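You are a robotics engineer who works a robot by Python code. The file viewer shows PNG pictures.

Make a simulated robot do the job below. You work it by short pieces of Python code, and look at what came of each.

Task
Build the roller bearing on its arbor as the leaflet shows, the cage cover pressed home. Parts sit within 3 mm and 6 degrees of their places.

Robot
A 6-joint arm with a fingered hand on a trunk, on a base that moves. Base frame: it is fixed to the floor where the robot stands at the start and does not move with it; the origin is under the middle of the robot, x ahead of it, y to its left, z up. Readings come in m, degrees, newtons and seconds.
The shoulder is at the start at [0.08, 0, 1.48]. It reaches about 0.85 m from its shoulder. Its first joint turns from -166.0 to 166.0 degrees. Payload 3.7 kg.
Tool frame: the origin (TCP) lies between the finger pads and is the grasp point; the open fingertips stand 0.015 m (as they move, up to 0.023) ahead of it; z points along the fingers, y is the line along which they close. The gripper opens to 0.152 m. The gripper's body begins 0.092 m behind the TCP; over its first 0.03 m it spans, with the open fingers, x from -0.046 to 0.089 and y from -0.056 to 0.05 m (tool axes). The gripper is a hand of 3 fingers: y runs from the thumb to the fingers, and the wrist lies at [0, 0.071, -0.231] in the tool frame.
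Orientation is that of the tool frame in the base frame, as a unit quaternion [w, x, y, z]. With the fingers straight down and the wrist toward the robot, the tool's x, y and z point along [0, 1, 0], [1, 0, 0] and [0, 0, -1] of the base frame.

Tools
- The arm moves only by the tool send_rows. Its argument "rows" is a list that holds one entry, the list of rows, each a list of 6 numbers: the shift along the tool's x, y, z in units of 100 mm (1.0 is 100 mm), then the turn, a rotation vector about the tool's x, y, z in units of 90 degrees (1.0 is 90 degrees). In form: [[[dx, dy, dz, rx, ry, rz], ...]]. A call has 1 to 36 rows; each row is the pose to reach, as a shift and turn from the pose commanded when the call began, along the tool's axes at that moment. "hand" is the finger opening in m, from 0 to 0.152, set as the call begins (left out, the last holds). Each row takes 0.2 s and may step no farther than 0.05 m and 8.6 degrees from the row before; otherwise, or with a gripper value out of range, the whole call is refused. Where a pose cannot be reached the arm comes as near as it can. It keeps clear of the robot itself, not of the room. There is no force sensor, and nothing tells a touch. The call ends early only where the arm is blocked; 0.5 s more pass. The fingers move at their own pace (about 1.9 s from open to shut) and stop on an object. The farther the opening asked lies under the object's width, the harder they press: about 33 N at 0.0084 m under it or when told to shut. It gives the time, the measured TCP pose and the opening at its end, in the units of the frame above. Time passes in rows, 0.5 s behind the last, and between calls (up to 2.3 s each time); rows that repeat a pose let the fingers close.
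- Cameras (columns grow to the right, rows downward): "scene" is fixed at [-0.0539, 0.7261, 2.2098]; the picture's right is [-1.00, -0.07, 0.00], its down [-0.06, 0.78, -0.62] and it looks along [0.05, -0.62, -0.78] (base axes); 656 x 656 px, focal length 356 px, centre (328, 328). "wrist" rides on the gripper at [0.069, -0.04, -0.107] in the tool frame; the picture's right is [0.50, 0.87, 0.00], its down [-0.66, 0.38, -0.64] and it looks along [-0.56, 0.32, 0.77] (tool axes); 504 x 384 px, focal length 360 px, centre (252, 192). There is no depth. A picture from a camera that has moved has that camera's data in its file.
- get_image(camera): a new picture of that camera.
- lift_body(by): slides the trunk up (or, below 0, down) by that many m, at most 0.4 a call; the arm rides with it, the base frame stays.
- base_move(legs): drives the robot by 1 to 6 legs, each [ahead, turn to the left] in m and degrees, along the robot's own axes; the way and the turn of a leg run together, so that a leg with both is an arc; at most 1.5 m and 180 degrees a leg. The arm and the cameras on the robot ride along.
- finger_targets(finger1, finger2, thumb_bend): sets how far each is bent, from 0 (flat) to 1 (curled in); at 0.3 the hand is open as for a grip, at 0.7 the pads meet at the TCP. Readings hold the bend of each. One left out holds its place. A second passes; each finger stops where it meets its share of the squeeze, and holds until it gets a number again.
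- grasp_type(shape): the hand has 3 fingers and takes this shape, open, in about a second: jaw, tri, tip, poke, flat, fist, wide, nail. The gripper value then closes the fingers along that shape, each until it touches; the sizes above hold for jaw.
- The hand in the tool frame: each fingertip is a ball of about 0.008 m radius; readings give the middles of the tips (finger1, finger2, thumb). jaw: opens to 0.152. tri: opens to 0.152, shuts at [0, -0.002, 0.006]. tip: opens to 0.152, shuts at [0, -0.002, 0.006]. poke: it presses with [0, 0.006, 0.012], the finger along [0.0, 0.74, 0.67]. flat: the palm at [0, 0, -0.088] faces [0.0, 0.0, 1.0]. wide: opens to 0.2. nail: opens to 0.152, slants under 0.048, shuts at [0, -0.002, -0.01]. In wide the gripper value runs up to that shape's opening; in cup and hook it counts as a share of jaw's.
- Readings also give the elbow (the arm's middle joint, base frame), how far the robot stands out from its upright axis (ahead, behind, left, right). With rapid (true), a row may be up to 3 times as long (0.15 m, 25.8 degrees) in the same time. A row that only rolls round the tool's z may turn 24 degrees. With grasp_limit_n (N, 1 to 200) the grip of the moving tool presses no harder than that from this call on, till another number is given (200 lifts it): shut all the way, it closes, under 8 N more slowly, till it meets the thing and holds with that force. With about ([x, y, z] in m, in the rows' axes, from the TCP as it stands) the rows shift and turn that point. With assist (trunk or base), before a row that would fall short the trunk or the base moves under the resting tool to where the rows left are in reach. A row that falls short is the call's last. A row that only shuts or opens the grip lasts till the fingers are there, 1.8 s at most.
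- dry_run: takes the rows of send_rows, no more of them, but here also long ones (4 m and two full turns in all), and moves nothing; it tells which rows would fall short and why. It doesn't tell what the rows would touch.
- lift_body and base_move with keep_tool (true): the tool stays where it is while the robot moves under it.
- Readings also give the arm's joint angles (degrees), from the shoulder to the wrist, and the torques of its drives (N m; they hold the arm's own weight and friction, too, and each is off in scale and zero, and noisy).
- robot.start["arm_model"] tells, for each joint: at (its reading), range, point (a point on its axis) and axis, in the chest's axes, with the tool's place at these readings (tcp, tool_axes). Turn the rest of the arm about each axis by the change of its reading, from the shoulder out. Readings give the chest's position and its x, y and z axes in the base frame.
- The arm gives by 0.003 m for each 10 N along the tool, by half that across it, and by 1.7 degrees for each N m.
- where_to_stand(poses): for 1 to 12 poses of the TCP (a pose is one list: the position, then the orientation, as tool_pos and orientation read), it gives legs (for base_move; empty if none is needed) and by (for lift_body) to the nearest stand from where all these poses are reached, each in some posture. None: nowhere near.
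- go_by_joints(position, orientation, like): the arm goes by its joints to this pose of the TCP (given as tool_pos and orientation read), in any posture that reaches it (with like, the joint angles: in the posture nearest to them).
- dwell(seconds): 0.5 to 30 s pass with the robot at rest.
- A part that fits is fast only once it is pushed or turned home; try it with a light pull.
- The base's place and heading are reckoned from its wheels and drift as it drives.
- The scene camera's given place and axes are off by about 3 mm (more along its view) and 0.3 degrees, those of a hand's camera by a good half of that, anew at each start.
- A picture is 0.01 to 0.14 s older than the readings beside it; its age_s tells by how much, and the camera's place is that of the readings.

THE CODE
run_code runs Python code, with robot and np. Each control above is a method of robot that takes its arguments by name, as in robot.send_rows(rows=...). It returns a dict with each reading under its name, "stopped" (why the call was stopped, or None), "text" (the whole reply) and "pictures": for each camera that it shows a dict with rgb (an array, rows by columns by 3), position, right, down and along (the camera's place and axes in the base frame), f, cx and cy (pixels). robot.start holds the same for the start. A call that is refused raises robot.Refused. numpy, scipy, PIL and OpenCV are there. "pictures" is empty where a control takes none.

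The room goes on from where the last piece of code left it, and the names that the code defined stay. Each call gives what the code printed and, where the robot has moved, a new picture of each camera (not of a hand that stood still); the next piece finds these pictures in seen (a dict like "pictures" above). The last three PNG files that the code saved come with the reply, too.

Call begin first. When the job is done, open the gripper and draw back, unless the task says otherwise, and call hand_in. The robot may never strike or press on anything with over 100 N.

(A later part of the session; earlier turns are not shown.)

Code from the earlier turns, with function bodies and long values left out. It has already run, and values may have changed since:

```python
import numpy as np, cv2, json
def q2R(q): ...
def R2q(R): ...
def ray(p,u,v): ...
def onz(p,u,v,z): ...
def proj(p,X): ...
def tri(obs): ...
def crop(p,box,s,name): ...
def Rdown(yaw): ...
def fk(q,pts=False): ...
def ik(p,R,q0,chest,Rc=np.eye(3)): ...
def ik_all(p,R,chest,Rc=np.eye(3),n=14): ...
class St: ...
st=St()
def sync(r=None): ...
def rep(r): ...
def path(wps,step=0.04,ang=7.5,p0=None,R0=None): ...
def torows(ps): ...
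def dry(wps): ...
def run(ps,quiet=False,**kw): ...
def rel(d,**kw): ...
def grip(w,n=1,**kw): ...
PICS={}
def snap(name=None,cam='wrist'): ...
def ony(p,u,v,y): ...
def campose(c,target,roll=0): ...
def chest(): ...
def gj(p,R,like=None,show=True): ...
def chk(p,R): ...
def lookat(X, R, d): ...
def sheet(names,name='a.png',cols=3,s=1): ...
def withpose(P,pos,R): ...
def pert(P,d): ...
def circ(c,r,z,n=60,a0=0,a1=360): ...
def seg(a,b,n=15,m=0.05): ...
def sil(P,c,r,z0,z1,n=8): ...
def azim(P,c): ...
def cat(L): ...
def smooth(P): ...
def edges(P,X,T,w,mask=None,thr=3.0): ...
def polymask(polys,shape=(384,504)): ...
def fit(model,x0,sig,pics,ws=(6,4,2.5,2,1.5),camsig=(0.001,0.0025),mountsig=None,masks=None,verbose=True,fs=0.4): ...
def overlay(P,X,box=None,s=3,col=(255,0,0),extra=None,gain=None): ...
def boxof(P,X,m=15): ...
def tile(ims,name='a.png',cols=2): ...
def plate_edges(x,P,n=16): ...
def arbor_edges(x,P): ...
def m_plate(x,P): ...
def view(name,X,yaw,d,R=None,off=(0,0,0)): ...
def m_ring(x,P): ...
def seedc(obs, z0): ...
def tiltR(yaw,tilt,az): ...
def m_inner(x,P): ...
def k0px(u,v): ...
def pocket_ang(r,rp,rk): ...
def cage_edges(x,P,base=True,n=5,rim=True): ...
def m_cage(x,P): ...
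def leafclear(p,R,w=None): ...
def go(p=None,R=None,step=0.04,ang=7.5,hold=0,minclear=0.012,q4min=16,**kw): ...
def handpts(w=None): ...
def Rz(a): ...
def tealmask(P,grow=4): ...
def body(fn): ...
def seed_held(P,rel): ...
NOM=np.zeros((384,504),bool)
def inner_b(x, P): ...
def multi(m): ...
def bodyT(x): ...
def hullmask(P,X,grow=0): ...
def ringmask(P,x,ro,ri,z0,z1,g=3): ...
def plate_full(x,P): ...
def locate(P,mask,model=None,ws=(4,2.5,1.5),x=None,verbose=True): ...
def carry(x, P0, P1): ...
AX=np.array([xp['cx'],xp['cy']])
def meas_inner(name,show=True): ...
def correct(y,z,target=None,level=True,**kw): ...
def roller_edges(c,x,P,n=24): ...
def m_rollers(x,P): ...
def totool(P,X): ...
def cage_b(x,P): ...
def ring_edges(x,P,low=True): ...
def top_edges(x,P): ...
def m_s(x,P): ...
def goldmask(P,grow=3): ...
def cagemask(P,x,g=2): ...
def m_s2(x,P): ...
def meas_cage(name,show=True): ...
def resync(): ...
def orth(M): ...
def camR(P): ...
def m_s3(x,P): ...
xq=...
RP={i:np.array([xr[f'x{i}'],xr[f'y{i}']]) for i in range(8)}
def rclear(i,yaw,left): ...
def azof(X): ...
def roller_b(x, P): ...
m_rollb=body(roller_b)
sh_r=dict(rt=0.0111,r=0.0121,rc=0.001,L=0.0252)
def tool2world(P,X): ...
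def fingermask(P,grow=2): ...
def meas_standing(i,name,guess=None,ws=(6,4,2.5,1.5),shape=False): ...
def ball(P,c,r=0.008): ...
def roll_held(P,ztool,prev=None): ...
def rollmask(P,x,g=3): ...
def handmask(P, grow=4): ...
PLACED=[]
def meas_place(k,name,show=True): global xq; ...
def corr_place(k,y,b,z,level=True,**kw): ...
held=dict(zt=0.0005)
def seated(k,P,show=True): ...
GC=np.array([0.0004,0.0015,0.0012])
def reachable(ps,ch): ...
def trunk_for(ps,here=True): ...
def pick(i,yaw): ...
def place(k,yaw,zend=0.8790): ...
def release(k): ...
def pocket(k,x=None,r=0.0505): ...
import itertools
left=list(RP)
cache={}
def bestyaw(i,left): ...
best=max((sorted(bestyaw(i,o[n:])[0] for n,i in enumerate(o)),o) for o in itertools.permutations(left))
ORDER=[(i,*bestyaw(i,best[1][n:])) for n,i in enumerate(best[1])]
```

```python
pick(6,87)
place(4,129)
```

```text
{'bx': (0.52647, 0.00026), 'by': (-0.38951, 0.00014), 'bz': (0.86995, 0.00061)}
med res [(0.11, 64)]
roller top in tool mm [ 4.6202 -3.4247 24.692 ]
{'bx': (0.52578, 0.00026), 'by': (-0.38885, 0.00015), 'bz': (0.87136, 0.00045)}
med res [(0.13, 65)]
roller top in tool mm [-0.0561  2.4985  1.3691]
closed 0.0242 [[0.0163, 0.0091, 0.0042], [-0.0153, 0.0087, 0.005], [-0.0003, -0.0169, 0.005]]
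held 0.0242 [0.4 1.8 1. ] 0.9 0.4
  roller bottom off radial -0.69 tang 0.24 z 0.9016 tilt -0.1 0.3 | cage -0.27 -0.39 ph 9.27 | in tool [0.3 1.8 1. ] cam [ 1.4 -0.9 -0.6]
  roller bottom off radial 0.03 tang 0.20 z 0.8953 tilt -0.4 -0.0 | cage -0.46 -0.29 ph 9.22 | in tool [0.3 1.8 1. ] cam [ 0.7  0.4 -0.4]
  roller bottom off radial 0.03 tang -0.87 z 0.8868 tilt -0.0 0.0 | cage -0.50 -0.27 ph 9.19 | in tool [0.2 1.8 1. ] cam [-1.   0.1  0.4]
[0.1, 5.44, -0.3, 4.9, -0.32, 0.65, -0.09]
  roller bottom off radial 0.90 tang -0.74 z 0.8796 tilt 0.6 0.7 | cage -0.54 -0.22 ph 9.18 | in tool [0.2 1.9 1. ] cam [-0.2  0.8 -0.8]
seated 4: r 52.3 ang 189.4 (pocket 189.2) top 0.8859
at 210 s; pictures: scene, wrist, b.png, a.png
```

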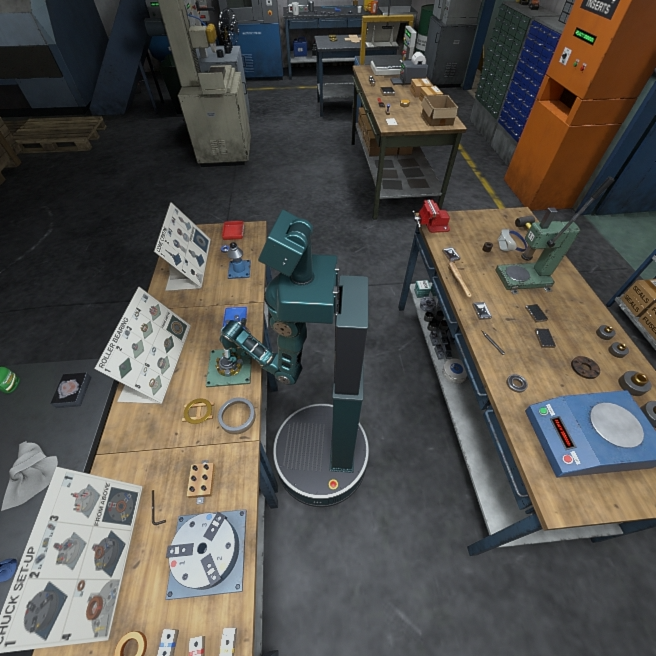

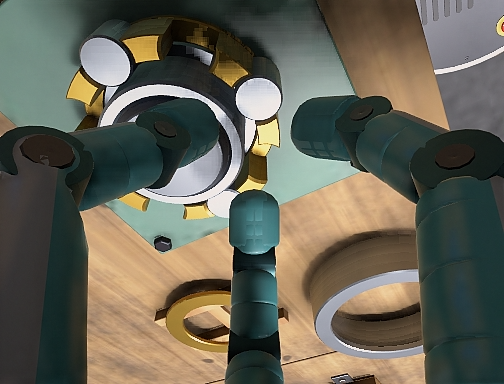

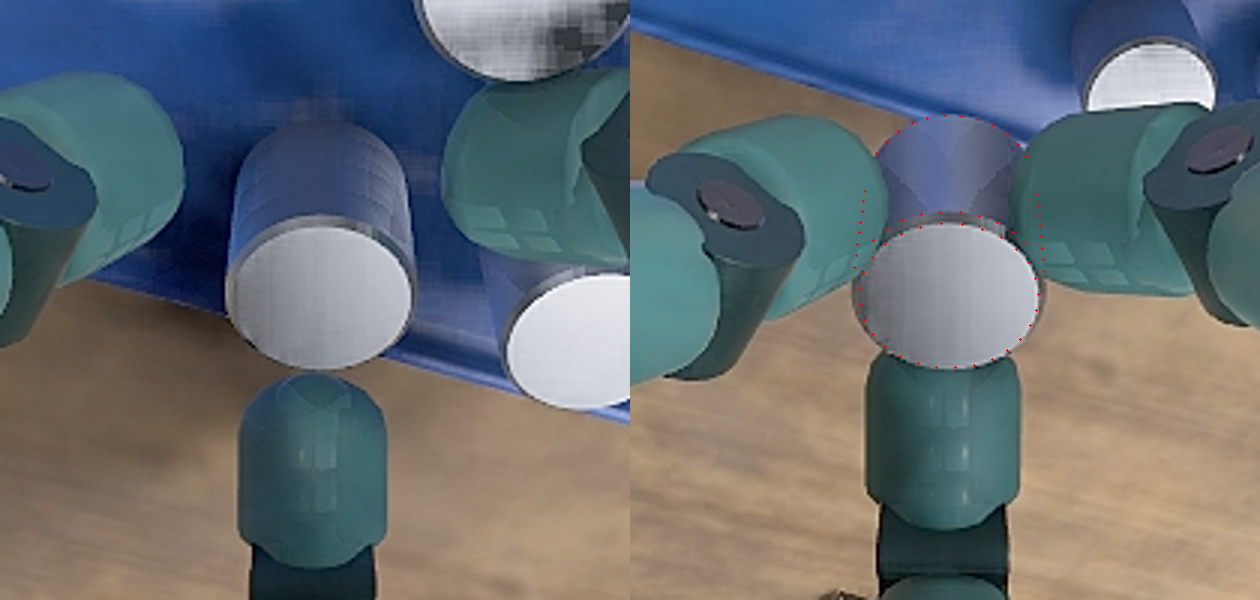

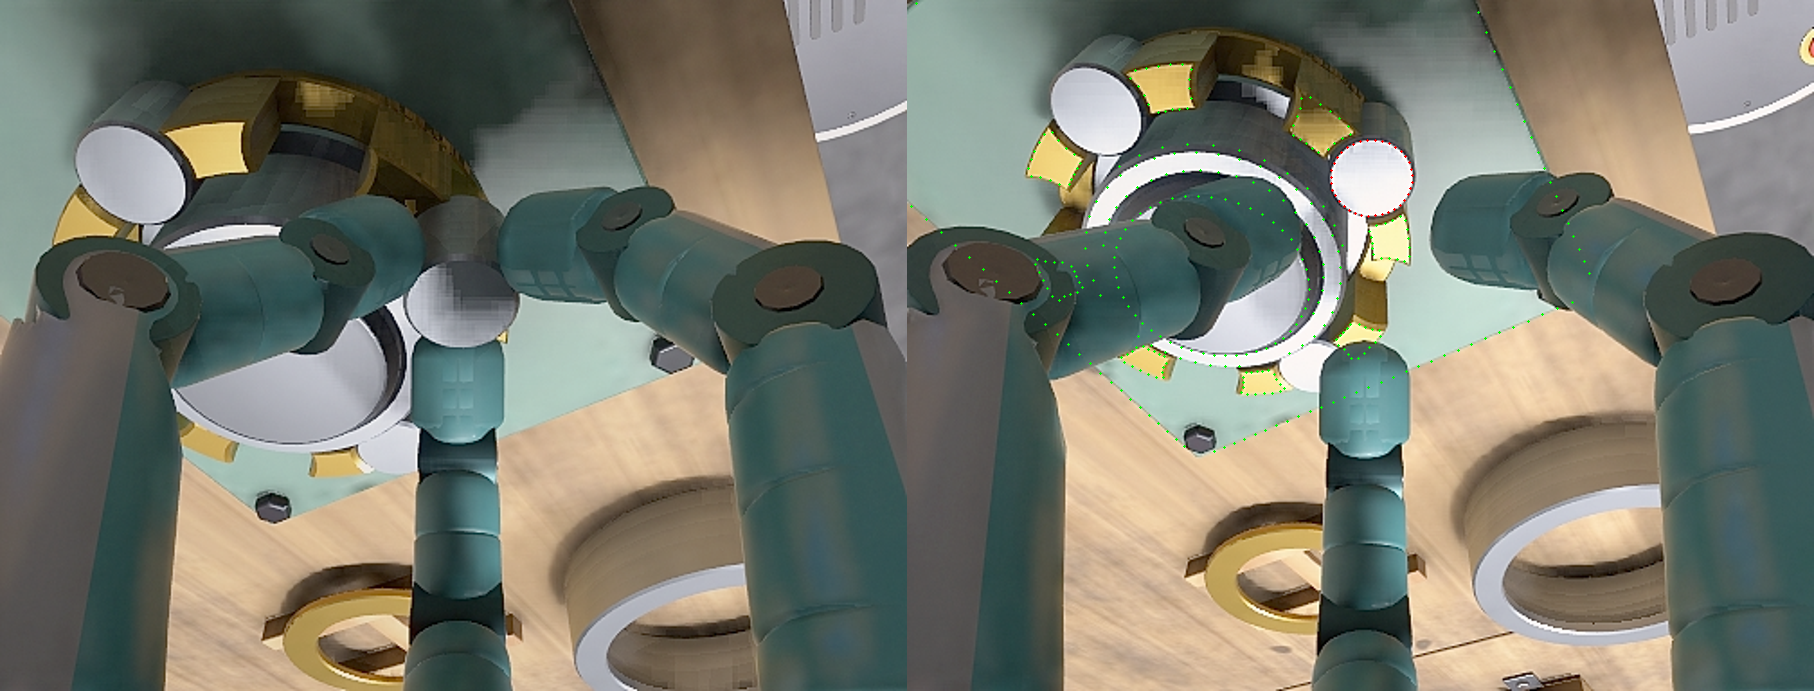

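```python
pick(4,68)
place(0,78)
```

```text
{'bx': (0.50246, 0.00035), 'by': (-0.3209, 9e-05), 'bz': (0.8706, 0.00076)}
med res [(0.19, 64)]
roller top in tool mm [ 2.867  -3.005  23.4958]
{'bx': (0.50213, 0.0003), 'by': (-0.31982, 8e-05), 'bz': (0.87082, 0.00048)}
med res [(0.17, 65)]
roller top in tool mm [-0.2655  0.9626  1.6617]
closed 0.0231 [[0.0148, 0.009, 0.0052], [-0.016, 0.0088, 0.0051], [0.0001, -0.0176, 0.005]]
held 0.0224 [0.1 1.  1.3] 1.7 0.4
trunk 1.4114
  roller bottom off radial -0.43 tang -1.17 z 0.9003 tilt -0.5 -0.2 | cage -0.84 -0.66 ph 9.04 | in tool [0.1 1.2 1.3] cam [ 0.5 -0.3 -1.5]
  roller bottom off radial -0.08 tang 1.42 z 0.8957 tilt 0.5 -0.3 | cage -1.33 -0.26 ph 9.18 | in tool [0.  1.2 1.3] cam [-0.4 -1.7 -0.7]
  roller bottom off radial 0.66 tang -0.52 z 0.8944 tilt -0.1 -0.5 | cage -1.00 -0.68 ph 9.14 | in tool [0.  1.2 1.3] cam [ 0.8 -1.  -1.8]
  roller bottom off radial 1.39 tang -0.05 z 0.8884 tilt -0.7 -1.0 | cage -0.80 -0.72 ph 9.11 | in tool [-0.4  1.4  1.3] cam [ 0.1 -0.6 -0.9]
[-0.44, 8.63, -0.22, 4.46, -0.66, -0.8, -0.41]
  roller bottom off radial 2.54 tang 0.26 z 0.8786 tilt 1.2 -3.9 | cage -0.53 -0.71 ph 9.02 | in tool [-0.4  1.5  1.4] cam [ 0.7 -1.  -1.7]
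Traceback (most recent call last):
  File "code65", line 3, in <module>
    place(0,78)
    ~~~~~^^^^^^
  File "code61", line 58, in place
    if b[2]>zend+0.0028 or np.linalg.norm(b[:2]-pocket(k))>0.002 or np.hypot(y['tx'],y['ty'])>4 or np.linalg.norm((t-GC)[:2])>0.0025: raise RuntimeError('not in pocket')
                                                                                                                                      ^^^^^^^^^^^^^^^^^^^^^^^^^^^^^^^^^^^
RuntimeError: not in pocket
at 229 s; pictures: scene, wrist, b.png, a.png
```

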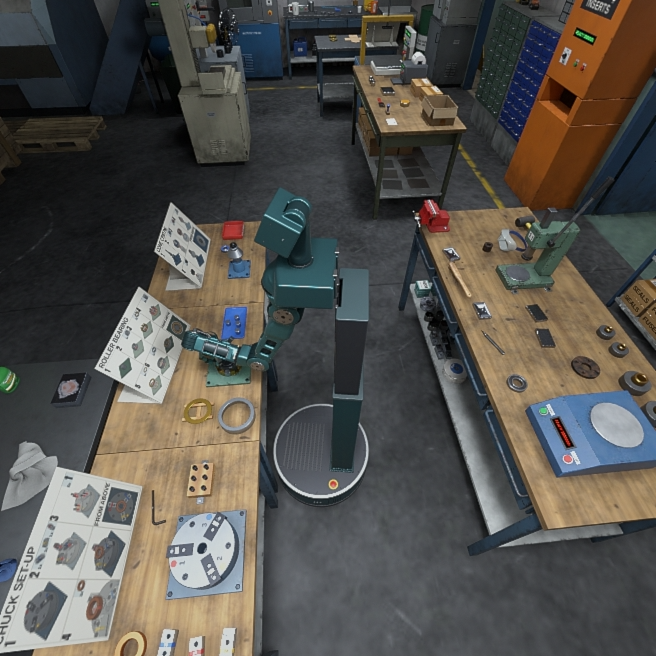

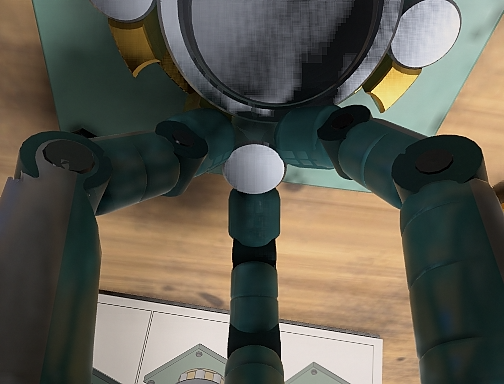

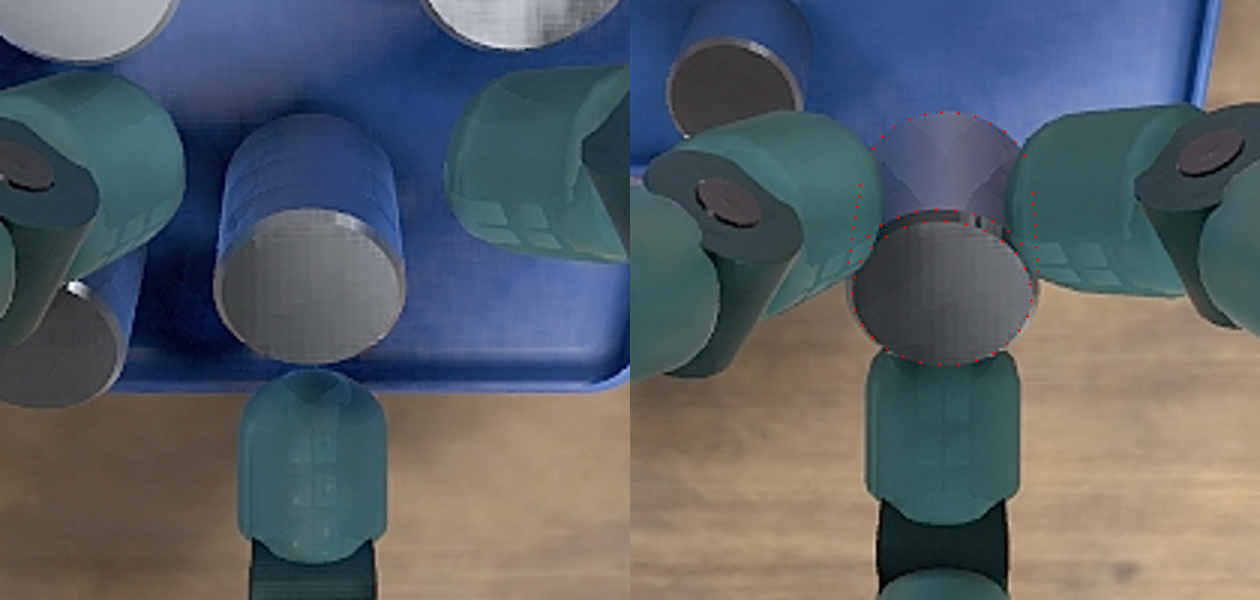

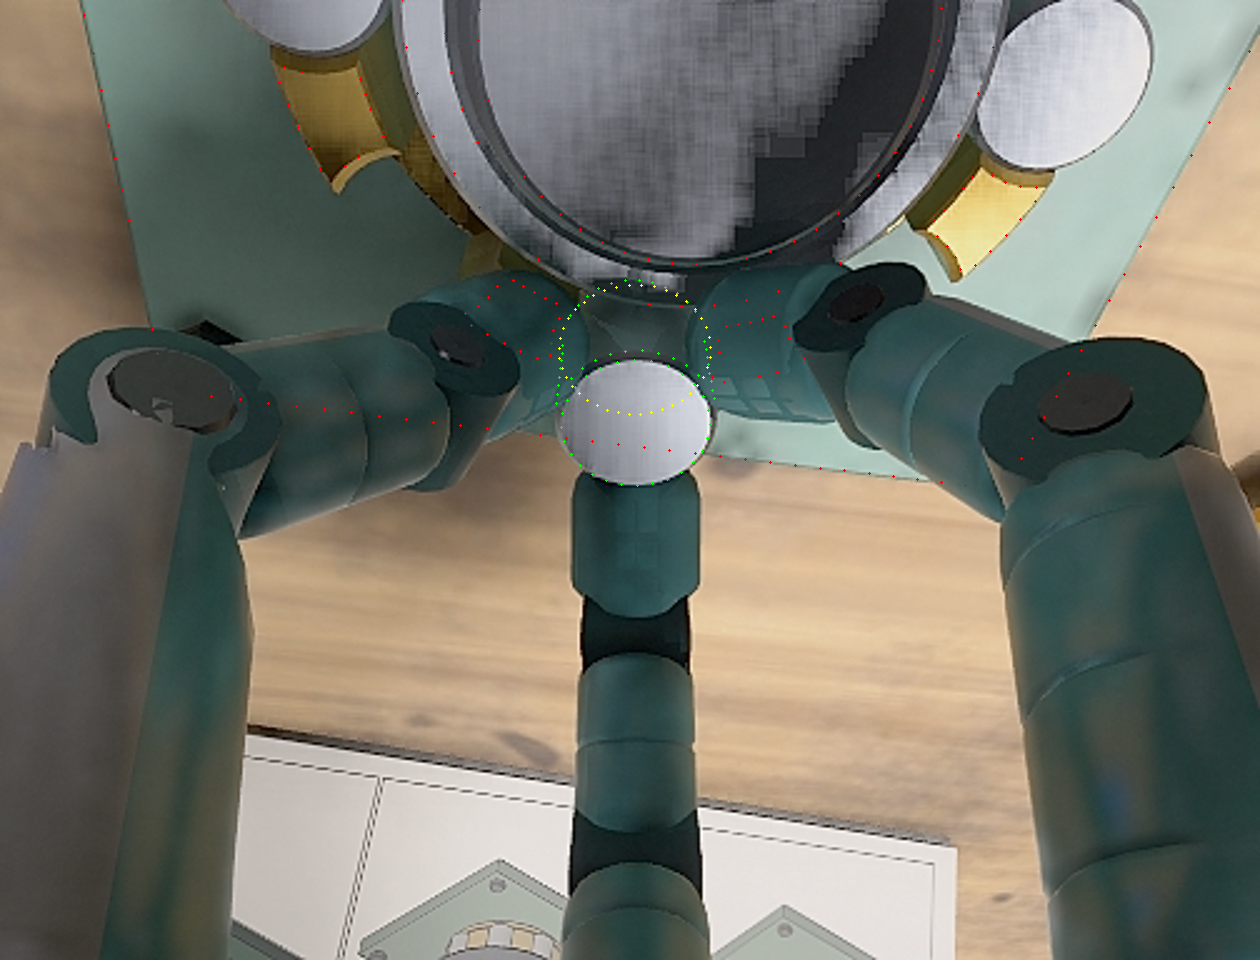

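```python
r=rel([0.0009,0.0001,0],hold=1); print(r['joint torques']); y,b=meas_place(0,'pd0',False)
release(0)
```

```text
t 230.3 pos [ 0.4983 -0.1054  0.9084] err mm [0.2 1.1 2.2] rot err [-0.13 -0.39  0.18] open 0.0234 q [5.5, 16.9, 0.0, 90.1, -41.5, -107.0, -96.2]  
[-0.14, 8.94, 0.02, 4.16, -0.72, -0.75, -0.39]
  roller bottom off radial 2.27 tang 0.34 z 0.8786 tilt 1.0 -3.2 | cage -0.20 -0.67 ph 9.07 | in tool [-0.5  1.6  1.3] cam [ 1.1 -0.9 -1.6]
seated 0: r 51.6 ang 8.6 (pocket 9.1) top 0.8855
at 233 s; pictures: scene, wrist, a.png
```

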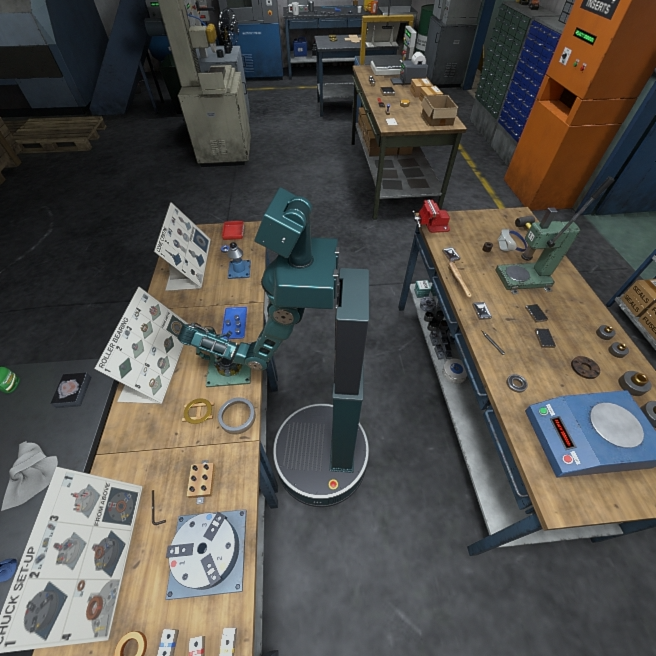

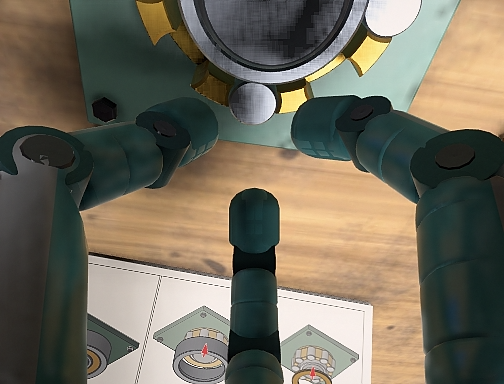

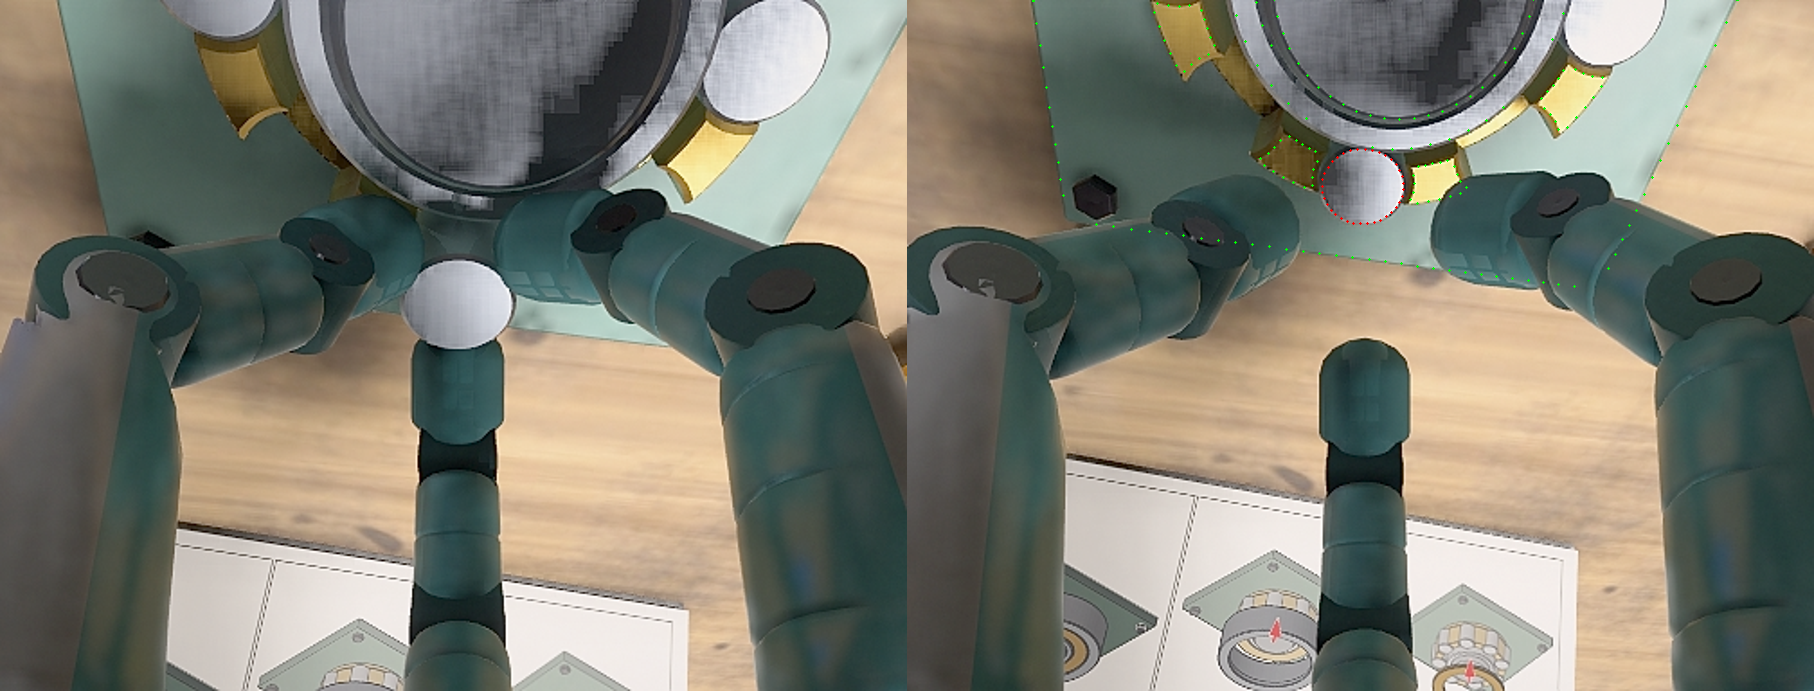

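```python
def pocket(k,x=None,r=0.0506):
    x=x or xq; a=np.radians(x['ph']+45*k); u=np.array([np.cos(a),np.sin(a)]); p=AX+[x['kx'],x['ky']]+r*u
    d=(p-AX-[x['ix'],x['iy']])@u
    return p+u*max(0,0.0507-d)
def roll_held(P,ztool):
    g=tool2world(P,[GC[0],GC[1],ztool])[0]; M=fingermask(P,1)
    x0=dict(sh_r,bx=g[0],by=g[1],bz=g[2],tx=0,ty=0); s=3
    low=g[2]<0.917 and 'x' in held
    if low:
        c=carry(held['x'],held['P'],P); x0.update(tx=c['tx'],ty=c['ty']); s=0.25
    x,_,_=fit(m_rollb,x0,dict(bx=.002,by=.002,bz=.0003,tx=s,ty=s),[P],ws=(4,2.5,1.5),camsig=None,masks=[M],verbose=False)
    if not low: held.update(x=x,P=P)
    return x
pick(5,80)
place(7,141)
```

```text
{'bx': (0.51697, 0.00034), 'by': (-0.35506, 0.00013), 'bz': (0.87058, 0.00073)}
med res [(0.18, 66)]
roller top in tool mm [ 1.0081 -3.0445 23.9741]
{'bx': (0.51597, 0.00027), 'by': (-0.35448, 0.00013), 'bz': (0.87141, 0.00048)}
med res [(0.14, 63)]
roller top in tool mm [2.0385 2.8797 1.631 ]
{'bx': (0.51531, 0.00028), 'by': (-0.35504, 0.00012), 'bz': (0.87097, 0.00046)}
med res [(0.19, 65)]
roller top in tool mm [0.0557 1.8969 0.357 ]
closed 0.0223 [[0.0151, 0.0083, 0.0059], [-0.016, 0.0091, 0.006], [-0.0001, -0.017, 0.0053]]
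held 0.0223 [0.1 1.9 0. ] -0.9 0.3
  roller bottom off radial 2.04 tang -1.45 z 0.9005 tilt -0.1 1.0 | cage -0.22 -0.41 ph 9.28 | in tool [-0.   1.6  0. ] cam [ 0.8 -0.6 -0.8]
  roller bottom off radial -0.72 tang -0.71 z 0.8951 tilt -0.0 0.1 | cage -0.28 -0.42 ph 9.27 | in tool [-0.   1.6 -0. ] cam [ 0.3 -0.9 -1.4]
  roller bottom off radial 0.72 tang 0.28 z 0.8890 tilt 0.0 0.1 | cage -0.36 -0.37 ph 9.14 | in tool [0.1 1.8 0.1] cam [ 1.4  0.5 -1.2]
[-0.59, 8.84, -0.24, 5.97, -0.18, 0.71, 0.0]
  roller bottom off radial 0.01 tang 0.17 z 0.8790 tilt -0.0 0.2 | cage -0.36 -0.31 ph 9.09 | in tool [0.3 1.7 0.1] cam [ 0.8  1.8 -0.7]
seated 7: r 50.6 ang 323.1 (pocket 324.1) top 0.8865
at 253 s; pictures: scene, wrist, b.png, a.png
```

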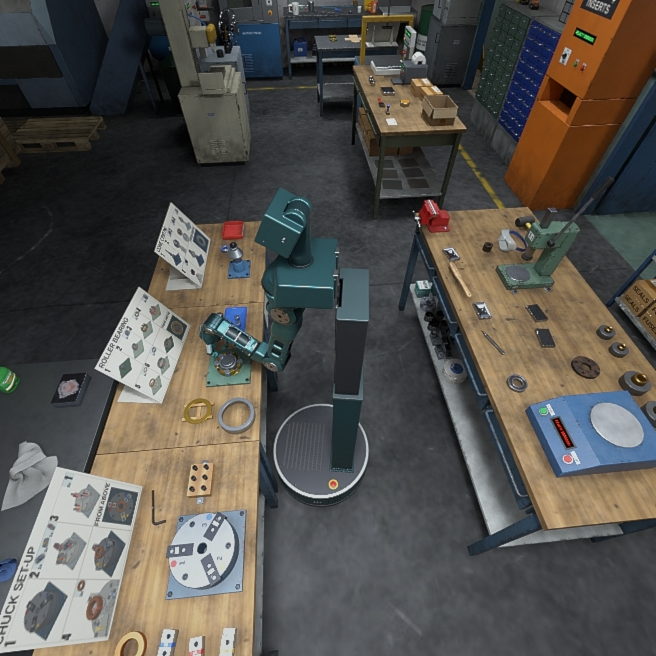

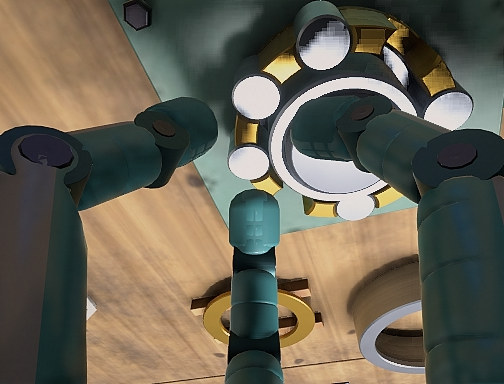

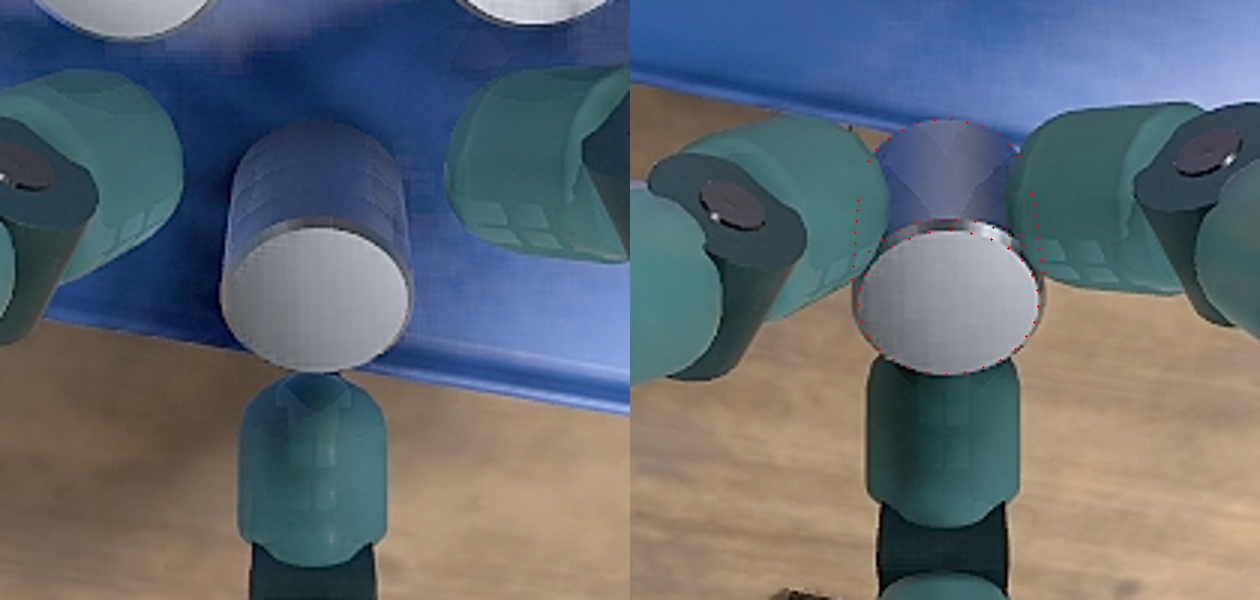

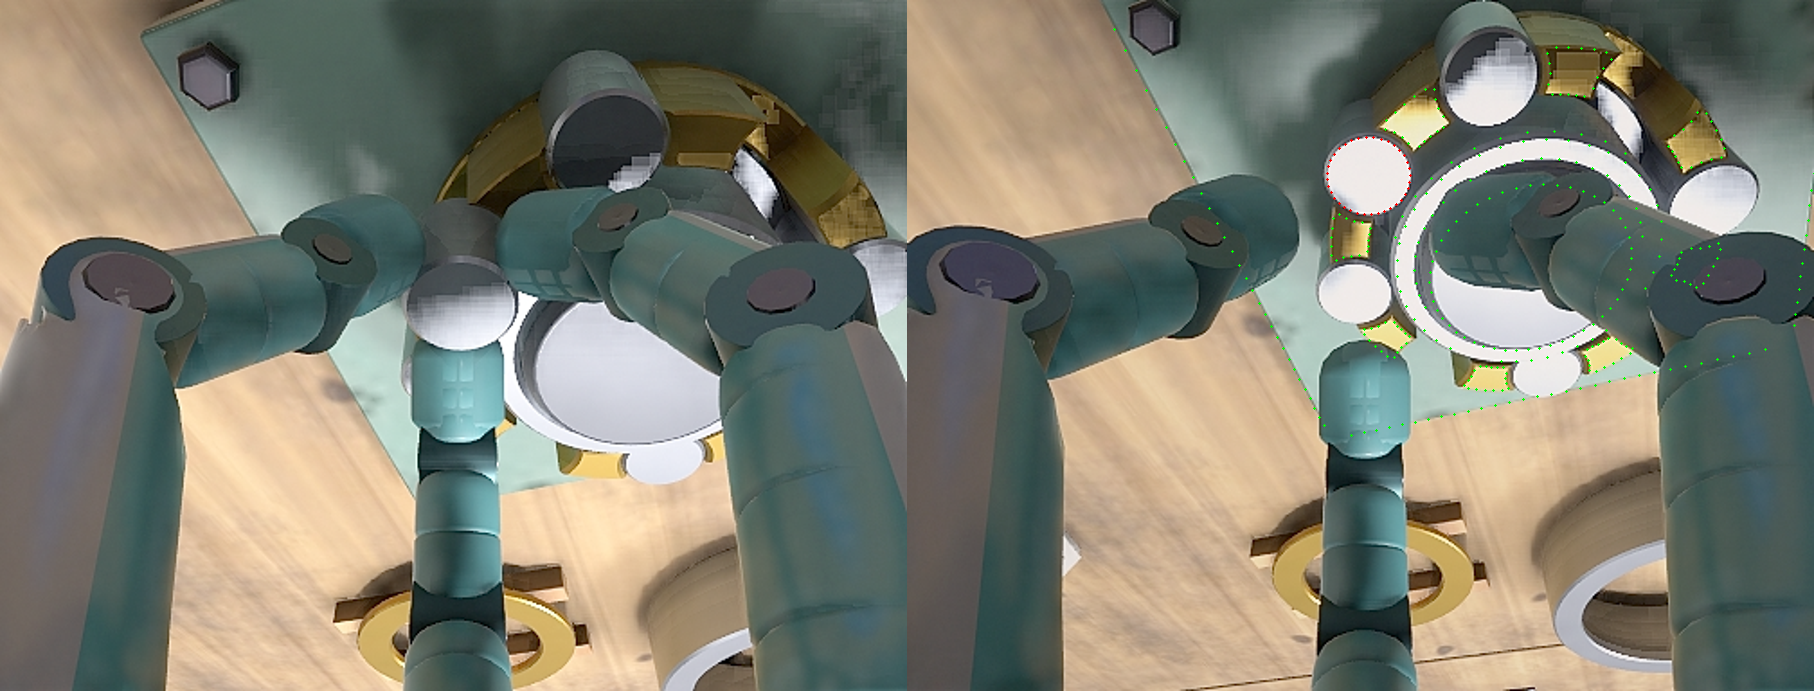

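```python
pick(2,106)
place(3,88)
```

```text
{'bx': (0.47914, 0.00023), 'by': (-0.38945, 0.00024), 'bz': (0.86983, 0.00063)}
med res [(0.15, 66)]
roller top in tool mm [ 0.4154  0.5922 25.484 ]
{'bx': (0.47972, 0.00019), 'by': (-0.38855, 0.00023), 'bz': (0.87065, 0.00047)}
med res [(0.16, 65)]
roller top in tool mm [1.7899 3.3137 0.758 ]
{'bx': (0.48008, 0.0002), 'by': (-0.38839, 0.00021), 'bz': (0.87087, 0.00043)}
med res [(0.14, 66)]
roller top in tool mm [0.3454 0.7956 0.0709]
{'bx': (0.48046, 0.0002), 'by': (-0.38926, 0.00021), 'bz': (0.87047, 0.00046)}
med res [(0.12, 66)]
roller top in tool mm [0.6354 1.4568 1.3226]
closed 0.0207 [[0.0159, 0.0092, 0.0055], [-0.0159, 0.0086, 0.0056], [0.001, -0.0153, 0.005]]
held 0.0207 [0.5 2.6 1. ] -0.2 0.5
  roller bottom off radial 1.08 tang 1.14 z 0.9006 tilt 0.6 0.4 | cage -0.27 -0.52 ph 9.24 | in tool [0.5 2.4 1. ] cam [ 0.1 -0.9 -1.5]
  roller bottom off radial -0.13 tang -0.81 z 0.8962 tilt 0.2 -0.2 | cage -0.20 -0.57 ph 9.22 | in tool [0.5 2.4 0.9] cam [-0.5 -0.1 -2.2]
  roller bottom off radial 0.25 tang 0.64 z 0.8878 tilt 0.2 -0.2 | cage -0.22 -0.54 ph 9.21 | in tool [0.5 2.4 0.9] cam [ 0.9 -0.5 -0.7]
[-0.85, 7.6, -0.43, 5.42, -0.5, 0.34, 0.04]
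  roller bottom off radial -0.54 tang 0.42 z 0.8782 tilt 0.2 -0.2 | cage -0.18 -0.48 ph 9.17 | in tool [0.7 2.3 0.9] cam [ 0.3 -0.5 -0.4]
seated 3: r 51.1 ang 145.1 (pocket 144.2) top 0.8858
at 273 s; pictures: scene, wrist, b.png, a.png
```

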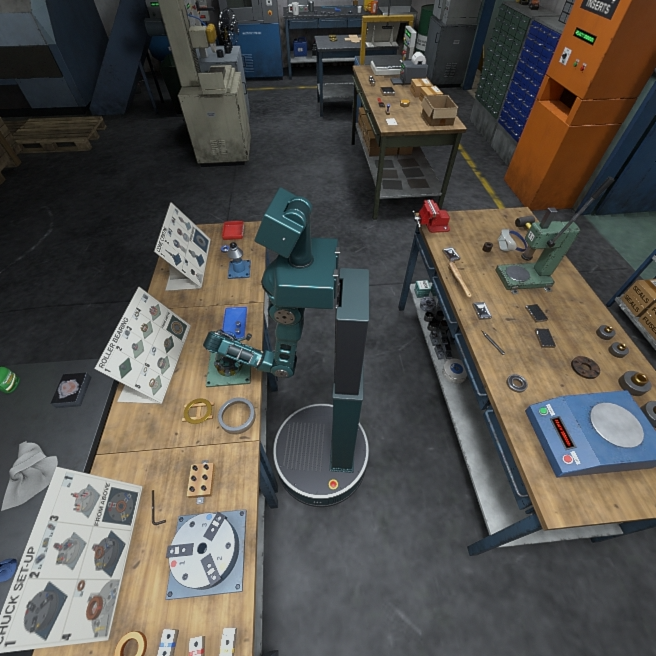

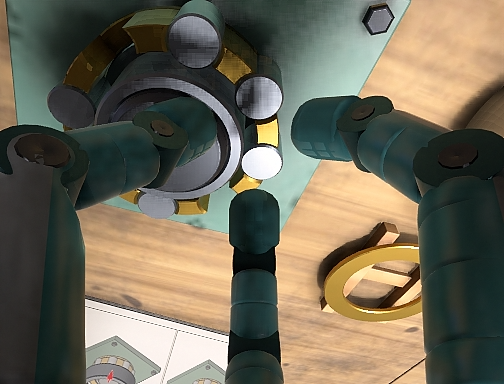

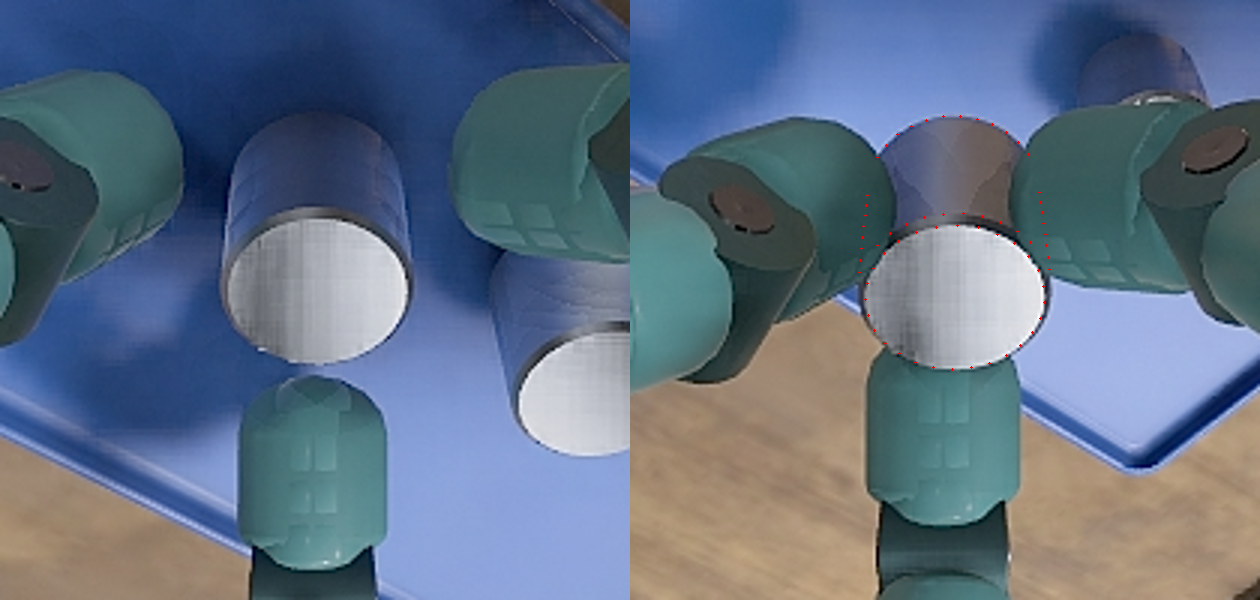

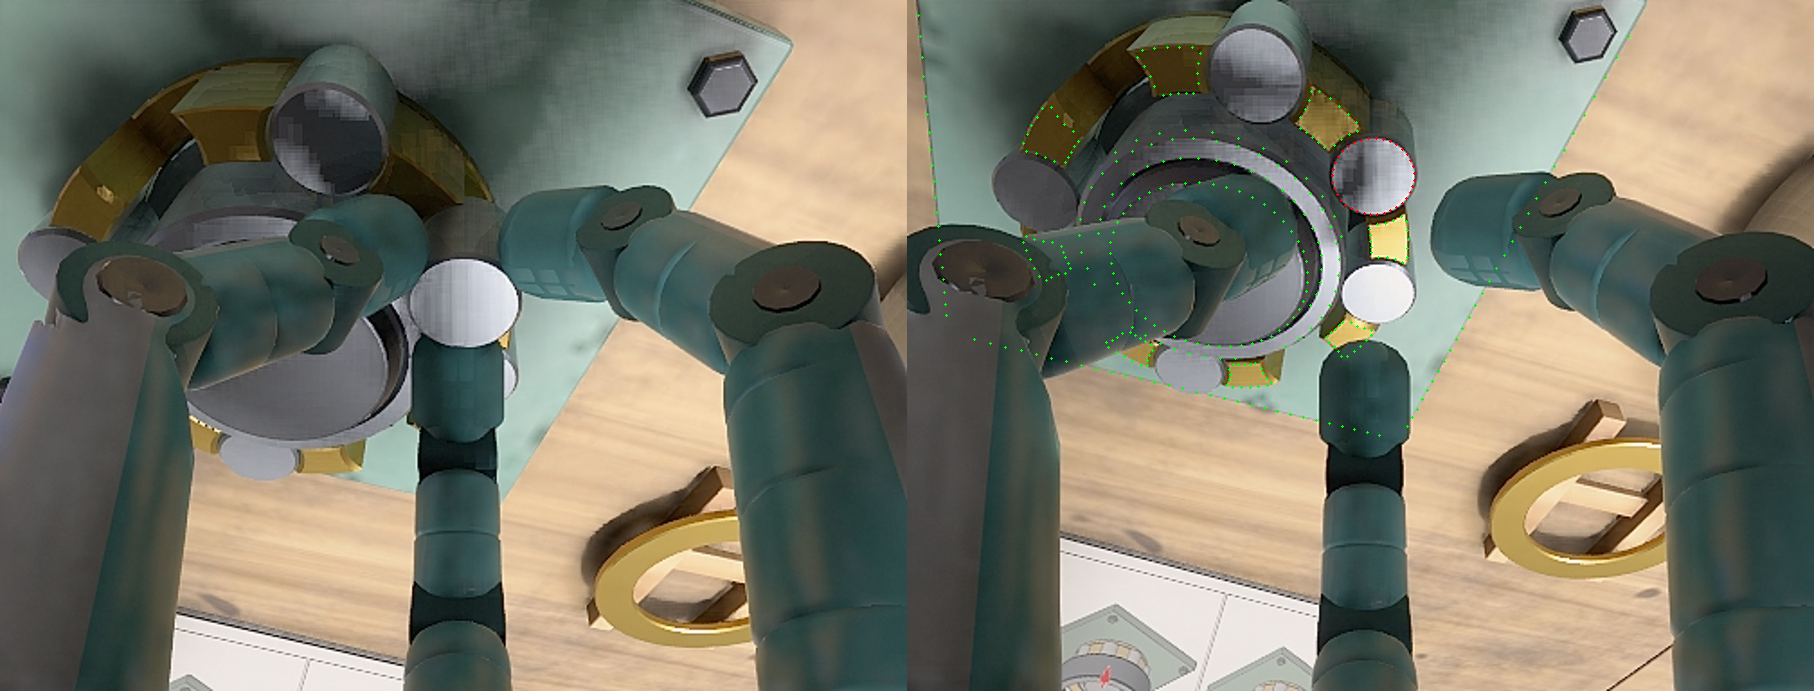

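```python
pick(1,95)
place(1,114)
```

```text
{'bx': (0.46438, 0.00025), 'by': (-0.35046, 0.00019), 'bz': (0.86989, 0.0006)}
med res [(0.1, 64)]
roller top in tool mm [ 2.9527 -0.301  23.5668]
{'bx': (0.4652, 0.00025), 'by': (-0.35087, 0.0002), 'bz': (0.8707, 0.00048)}
med res [(0.13, 63)]
roller top in tool mm [-0.758   2.2836  2.0123]
{'bx': (0.46265, 0.00025), 'by': (-0.34993, 0.00019), 'bz': (0.87083, 0.00048)}
med res [(0.14, 62)]
roller top in tool mm [0.4015 1.6071 2.0119]
closed 0.023 [[0.0164, 0.009, 0.0051], [-0.0158, 0.0092, 0.0046], [0.0, -0.0164, 0.0054]]
held 0.0234 [0.3 1.8 1.6] 0.7 0.6
  roller bottom off radial -1.66 tang 2.08 z 0.9014 tilt 0.8 -0.1 | cage -0.54 -0.40 ph 8.54 | in tool [0.4 1.7 1.7] cam [-0.1 -1.   0.9]
  roller bottom off radial -1.05 tang -0.20 z 0.8960 tilt -0.5 0.8 | cage -0.69 -0.48 ph 8.65 | in tool [0.4 1.7 1.7] cam [-0.4 -0.7  0.2]
  roller bottom off radial -0.61 tang -0.66 z 0.8869 tilt -0.4 0.7 | cage -0.64 -0.45 ph 8.62 | in tool [0.3 1.8 1.7] cam [ 0.6 -0.3  0.9]
[-0.54, 9.67, -0.26, 6.11, -0.68, 0.69, -0.02]
  roller bottom off radial 0.74 tang 0.53 z 0.8795 tilt -0.4 0.8 | cage -0.62 -0.45 ph 8.67 | in tool [0.4 2.  1.7] cam [-0.2 -0.   0.3]
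seated 1: r 50.5 ang 55.2 (pocket 54.3) top 0.8857
at 292 s; pictures: scene, wrist, b.png, a.png
```

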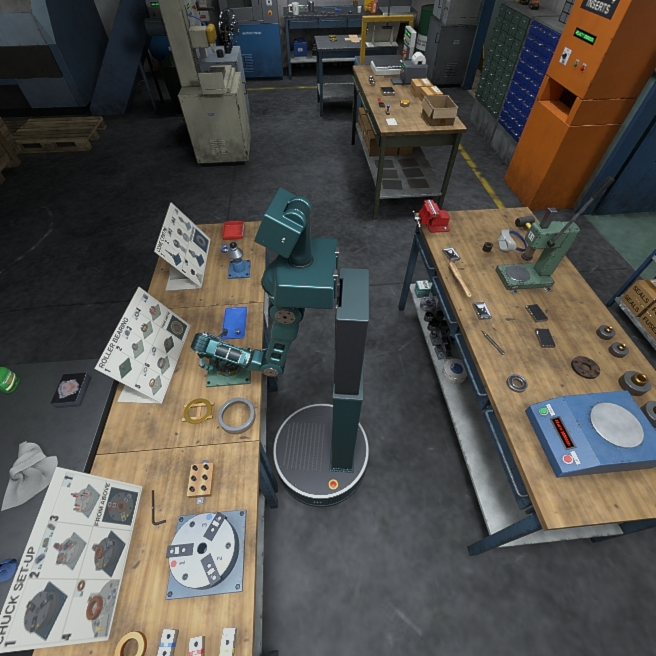

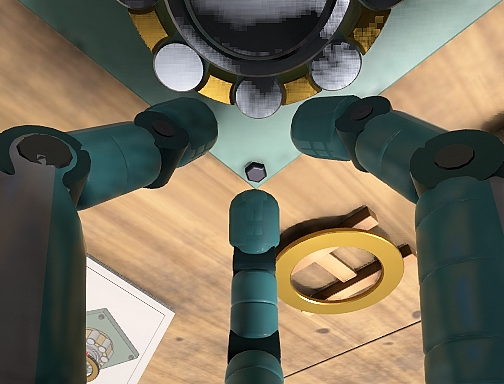

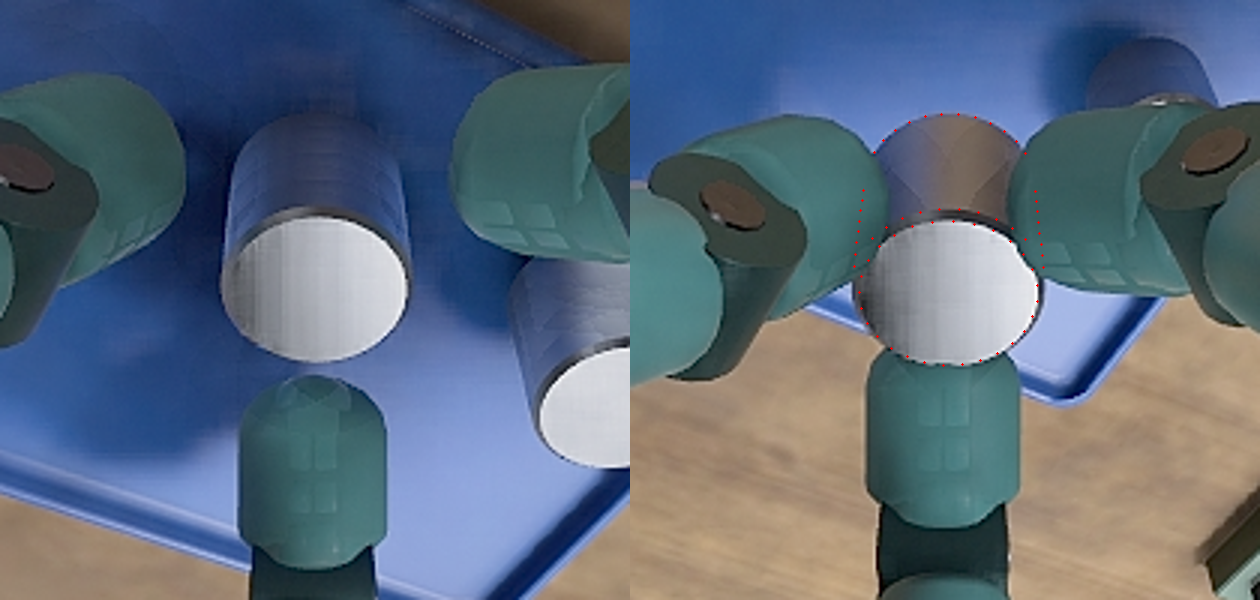

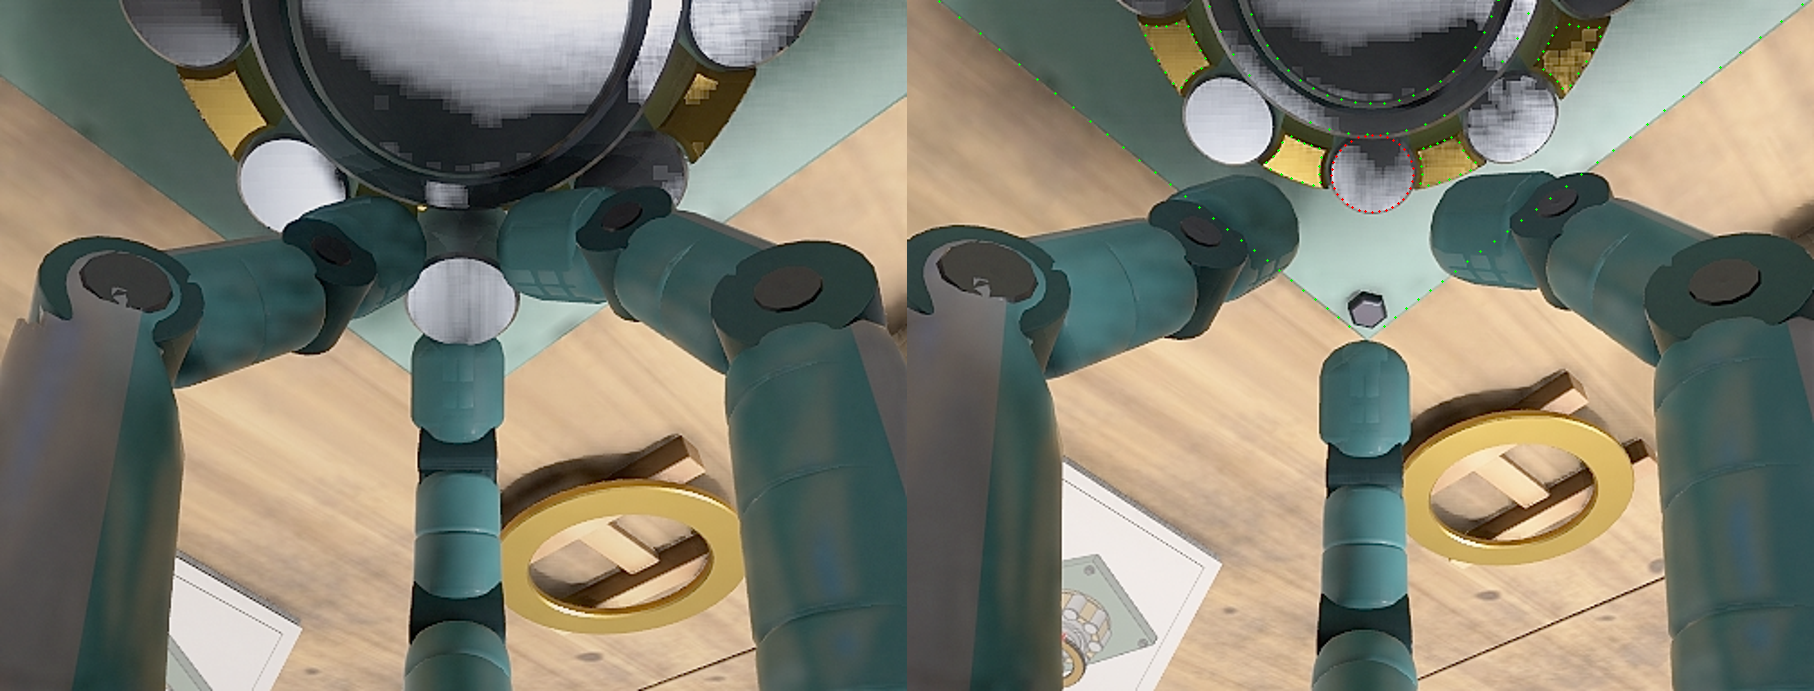

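```python
xq['ph']=9.2
pick(0,98)
place(5,63)
```

```text
{'bx': (0.45662, 0.00022), 'by': (-0.30612, 0.00018), 'bz': (0.8699, 0.00057)}
med res [(0.14, 66)]
roller top in tool mm [ 4.5569 -2.3911 23.5782]
{'bx': (0.45608, 0.00022), 'by': (-0.30646, 0.00018), 'bz': (0.87065, 0.00042)}
med res [(0.12, 65)]
roller top in tool mm [-0.7164  2.3049  0.358 ]
{'bx': (0.45626, 0.00022), 'by': (-0.30649, 0.00018), 'bz': (0.87127, 0.00044)}
med res [(0.1, 66)]
roller top in tool mm [0.0019 1.4641 0.9614]
closed 0.0192 [[0.0158, 0.0094, 0.0061], [-0.0144, 0.0078, 0.0064], [0.0, -0.0178, 0.0057]]
held 0.0192 [0.4 1.  0.7] -1.0 2.9
trunk 1.4492
  roller bottom off radial 0.74 tang -2.28 z 0.9019 tilt 0.5 0.6 | cage -0.63 -0.30 ph 9.18 | in tool [1.5 0.8 0.7] cam [-0.9 -0.3  0.6]
  roller bottom off radial -0.38 tang -0.14 z 0.8950 tilt 0.2 -0.5 | cage -0.59 -0.04 ph 9.17 | in tool [1.5 0.8 0.6] cam [-0.6 -1.6 -1.6]
  roller bottom off radial -0.05 tang 0.42 z 0.8871 tilt 0.1 -0.5 | cage -0.62 0.02 ph 9.24 | in tool [1.5 1.  0.6] cam [-1.5 -0.6 -2. ]
[-1.05, 8.95, -0.08, 5.16, -0.65, -0.1, -0.05]
  roller bottom off radial 0.07 tang -0.34 z 0.8798 tilt 0.1 -0.4 | cage -0.57 0.03 ph 9.17 | in tool [1.5 0.9 0.7] cam [ 0.1 -0.8 -1.7]
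seated 5: r 51.7 ang 233.6 (pocket 234.2) top 0.8860
at 313 s; pictures: scene, wrist, b.png, a.png
```

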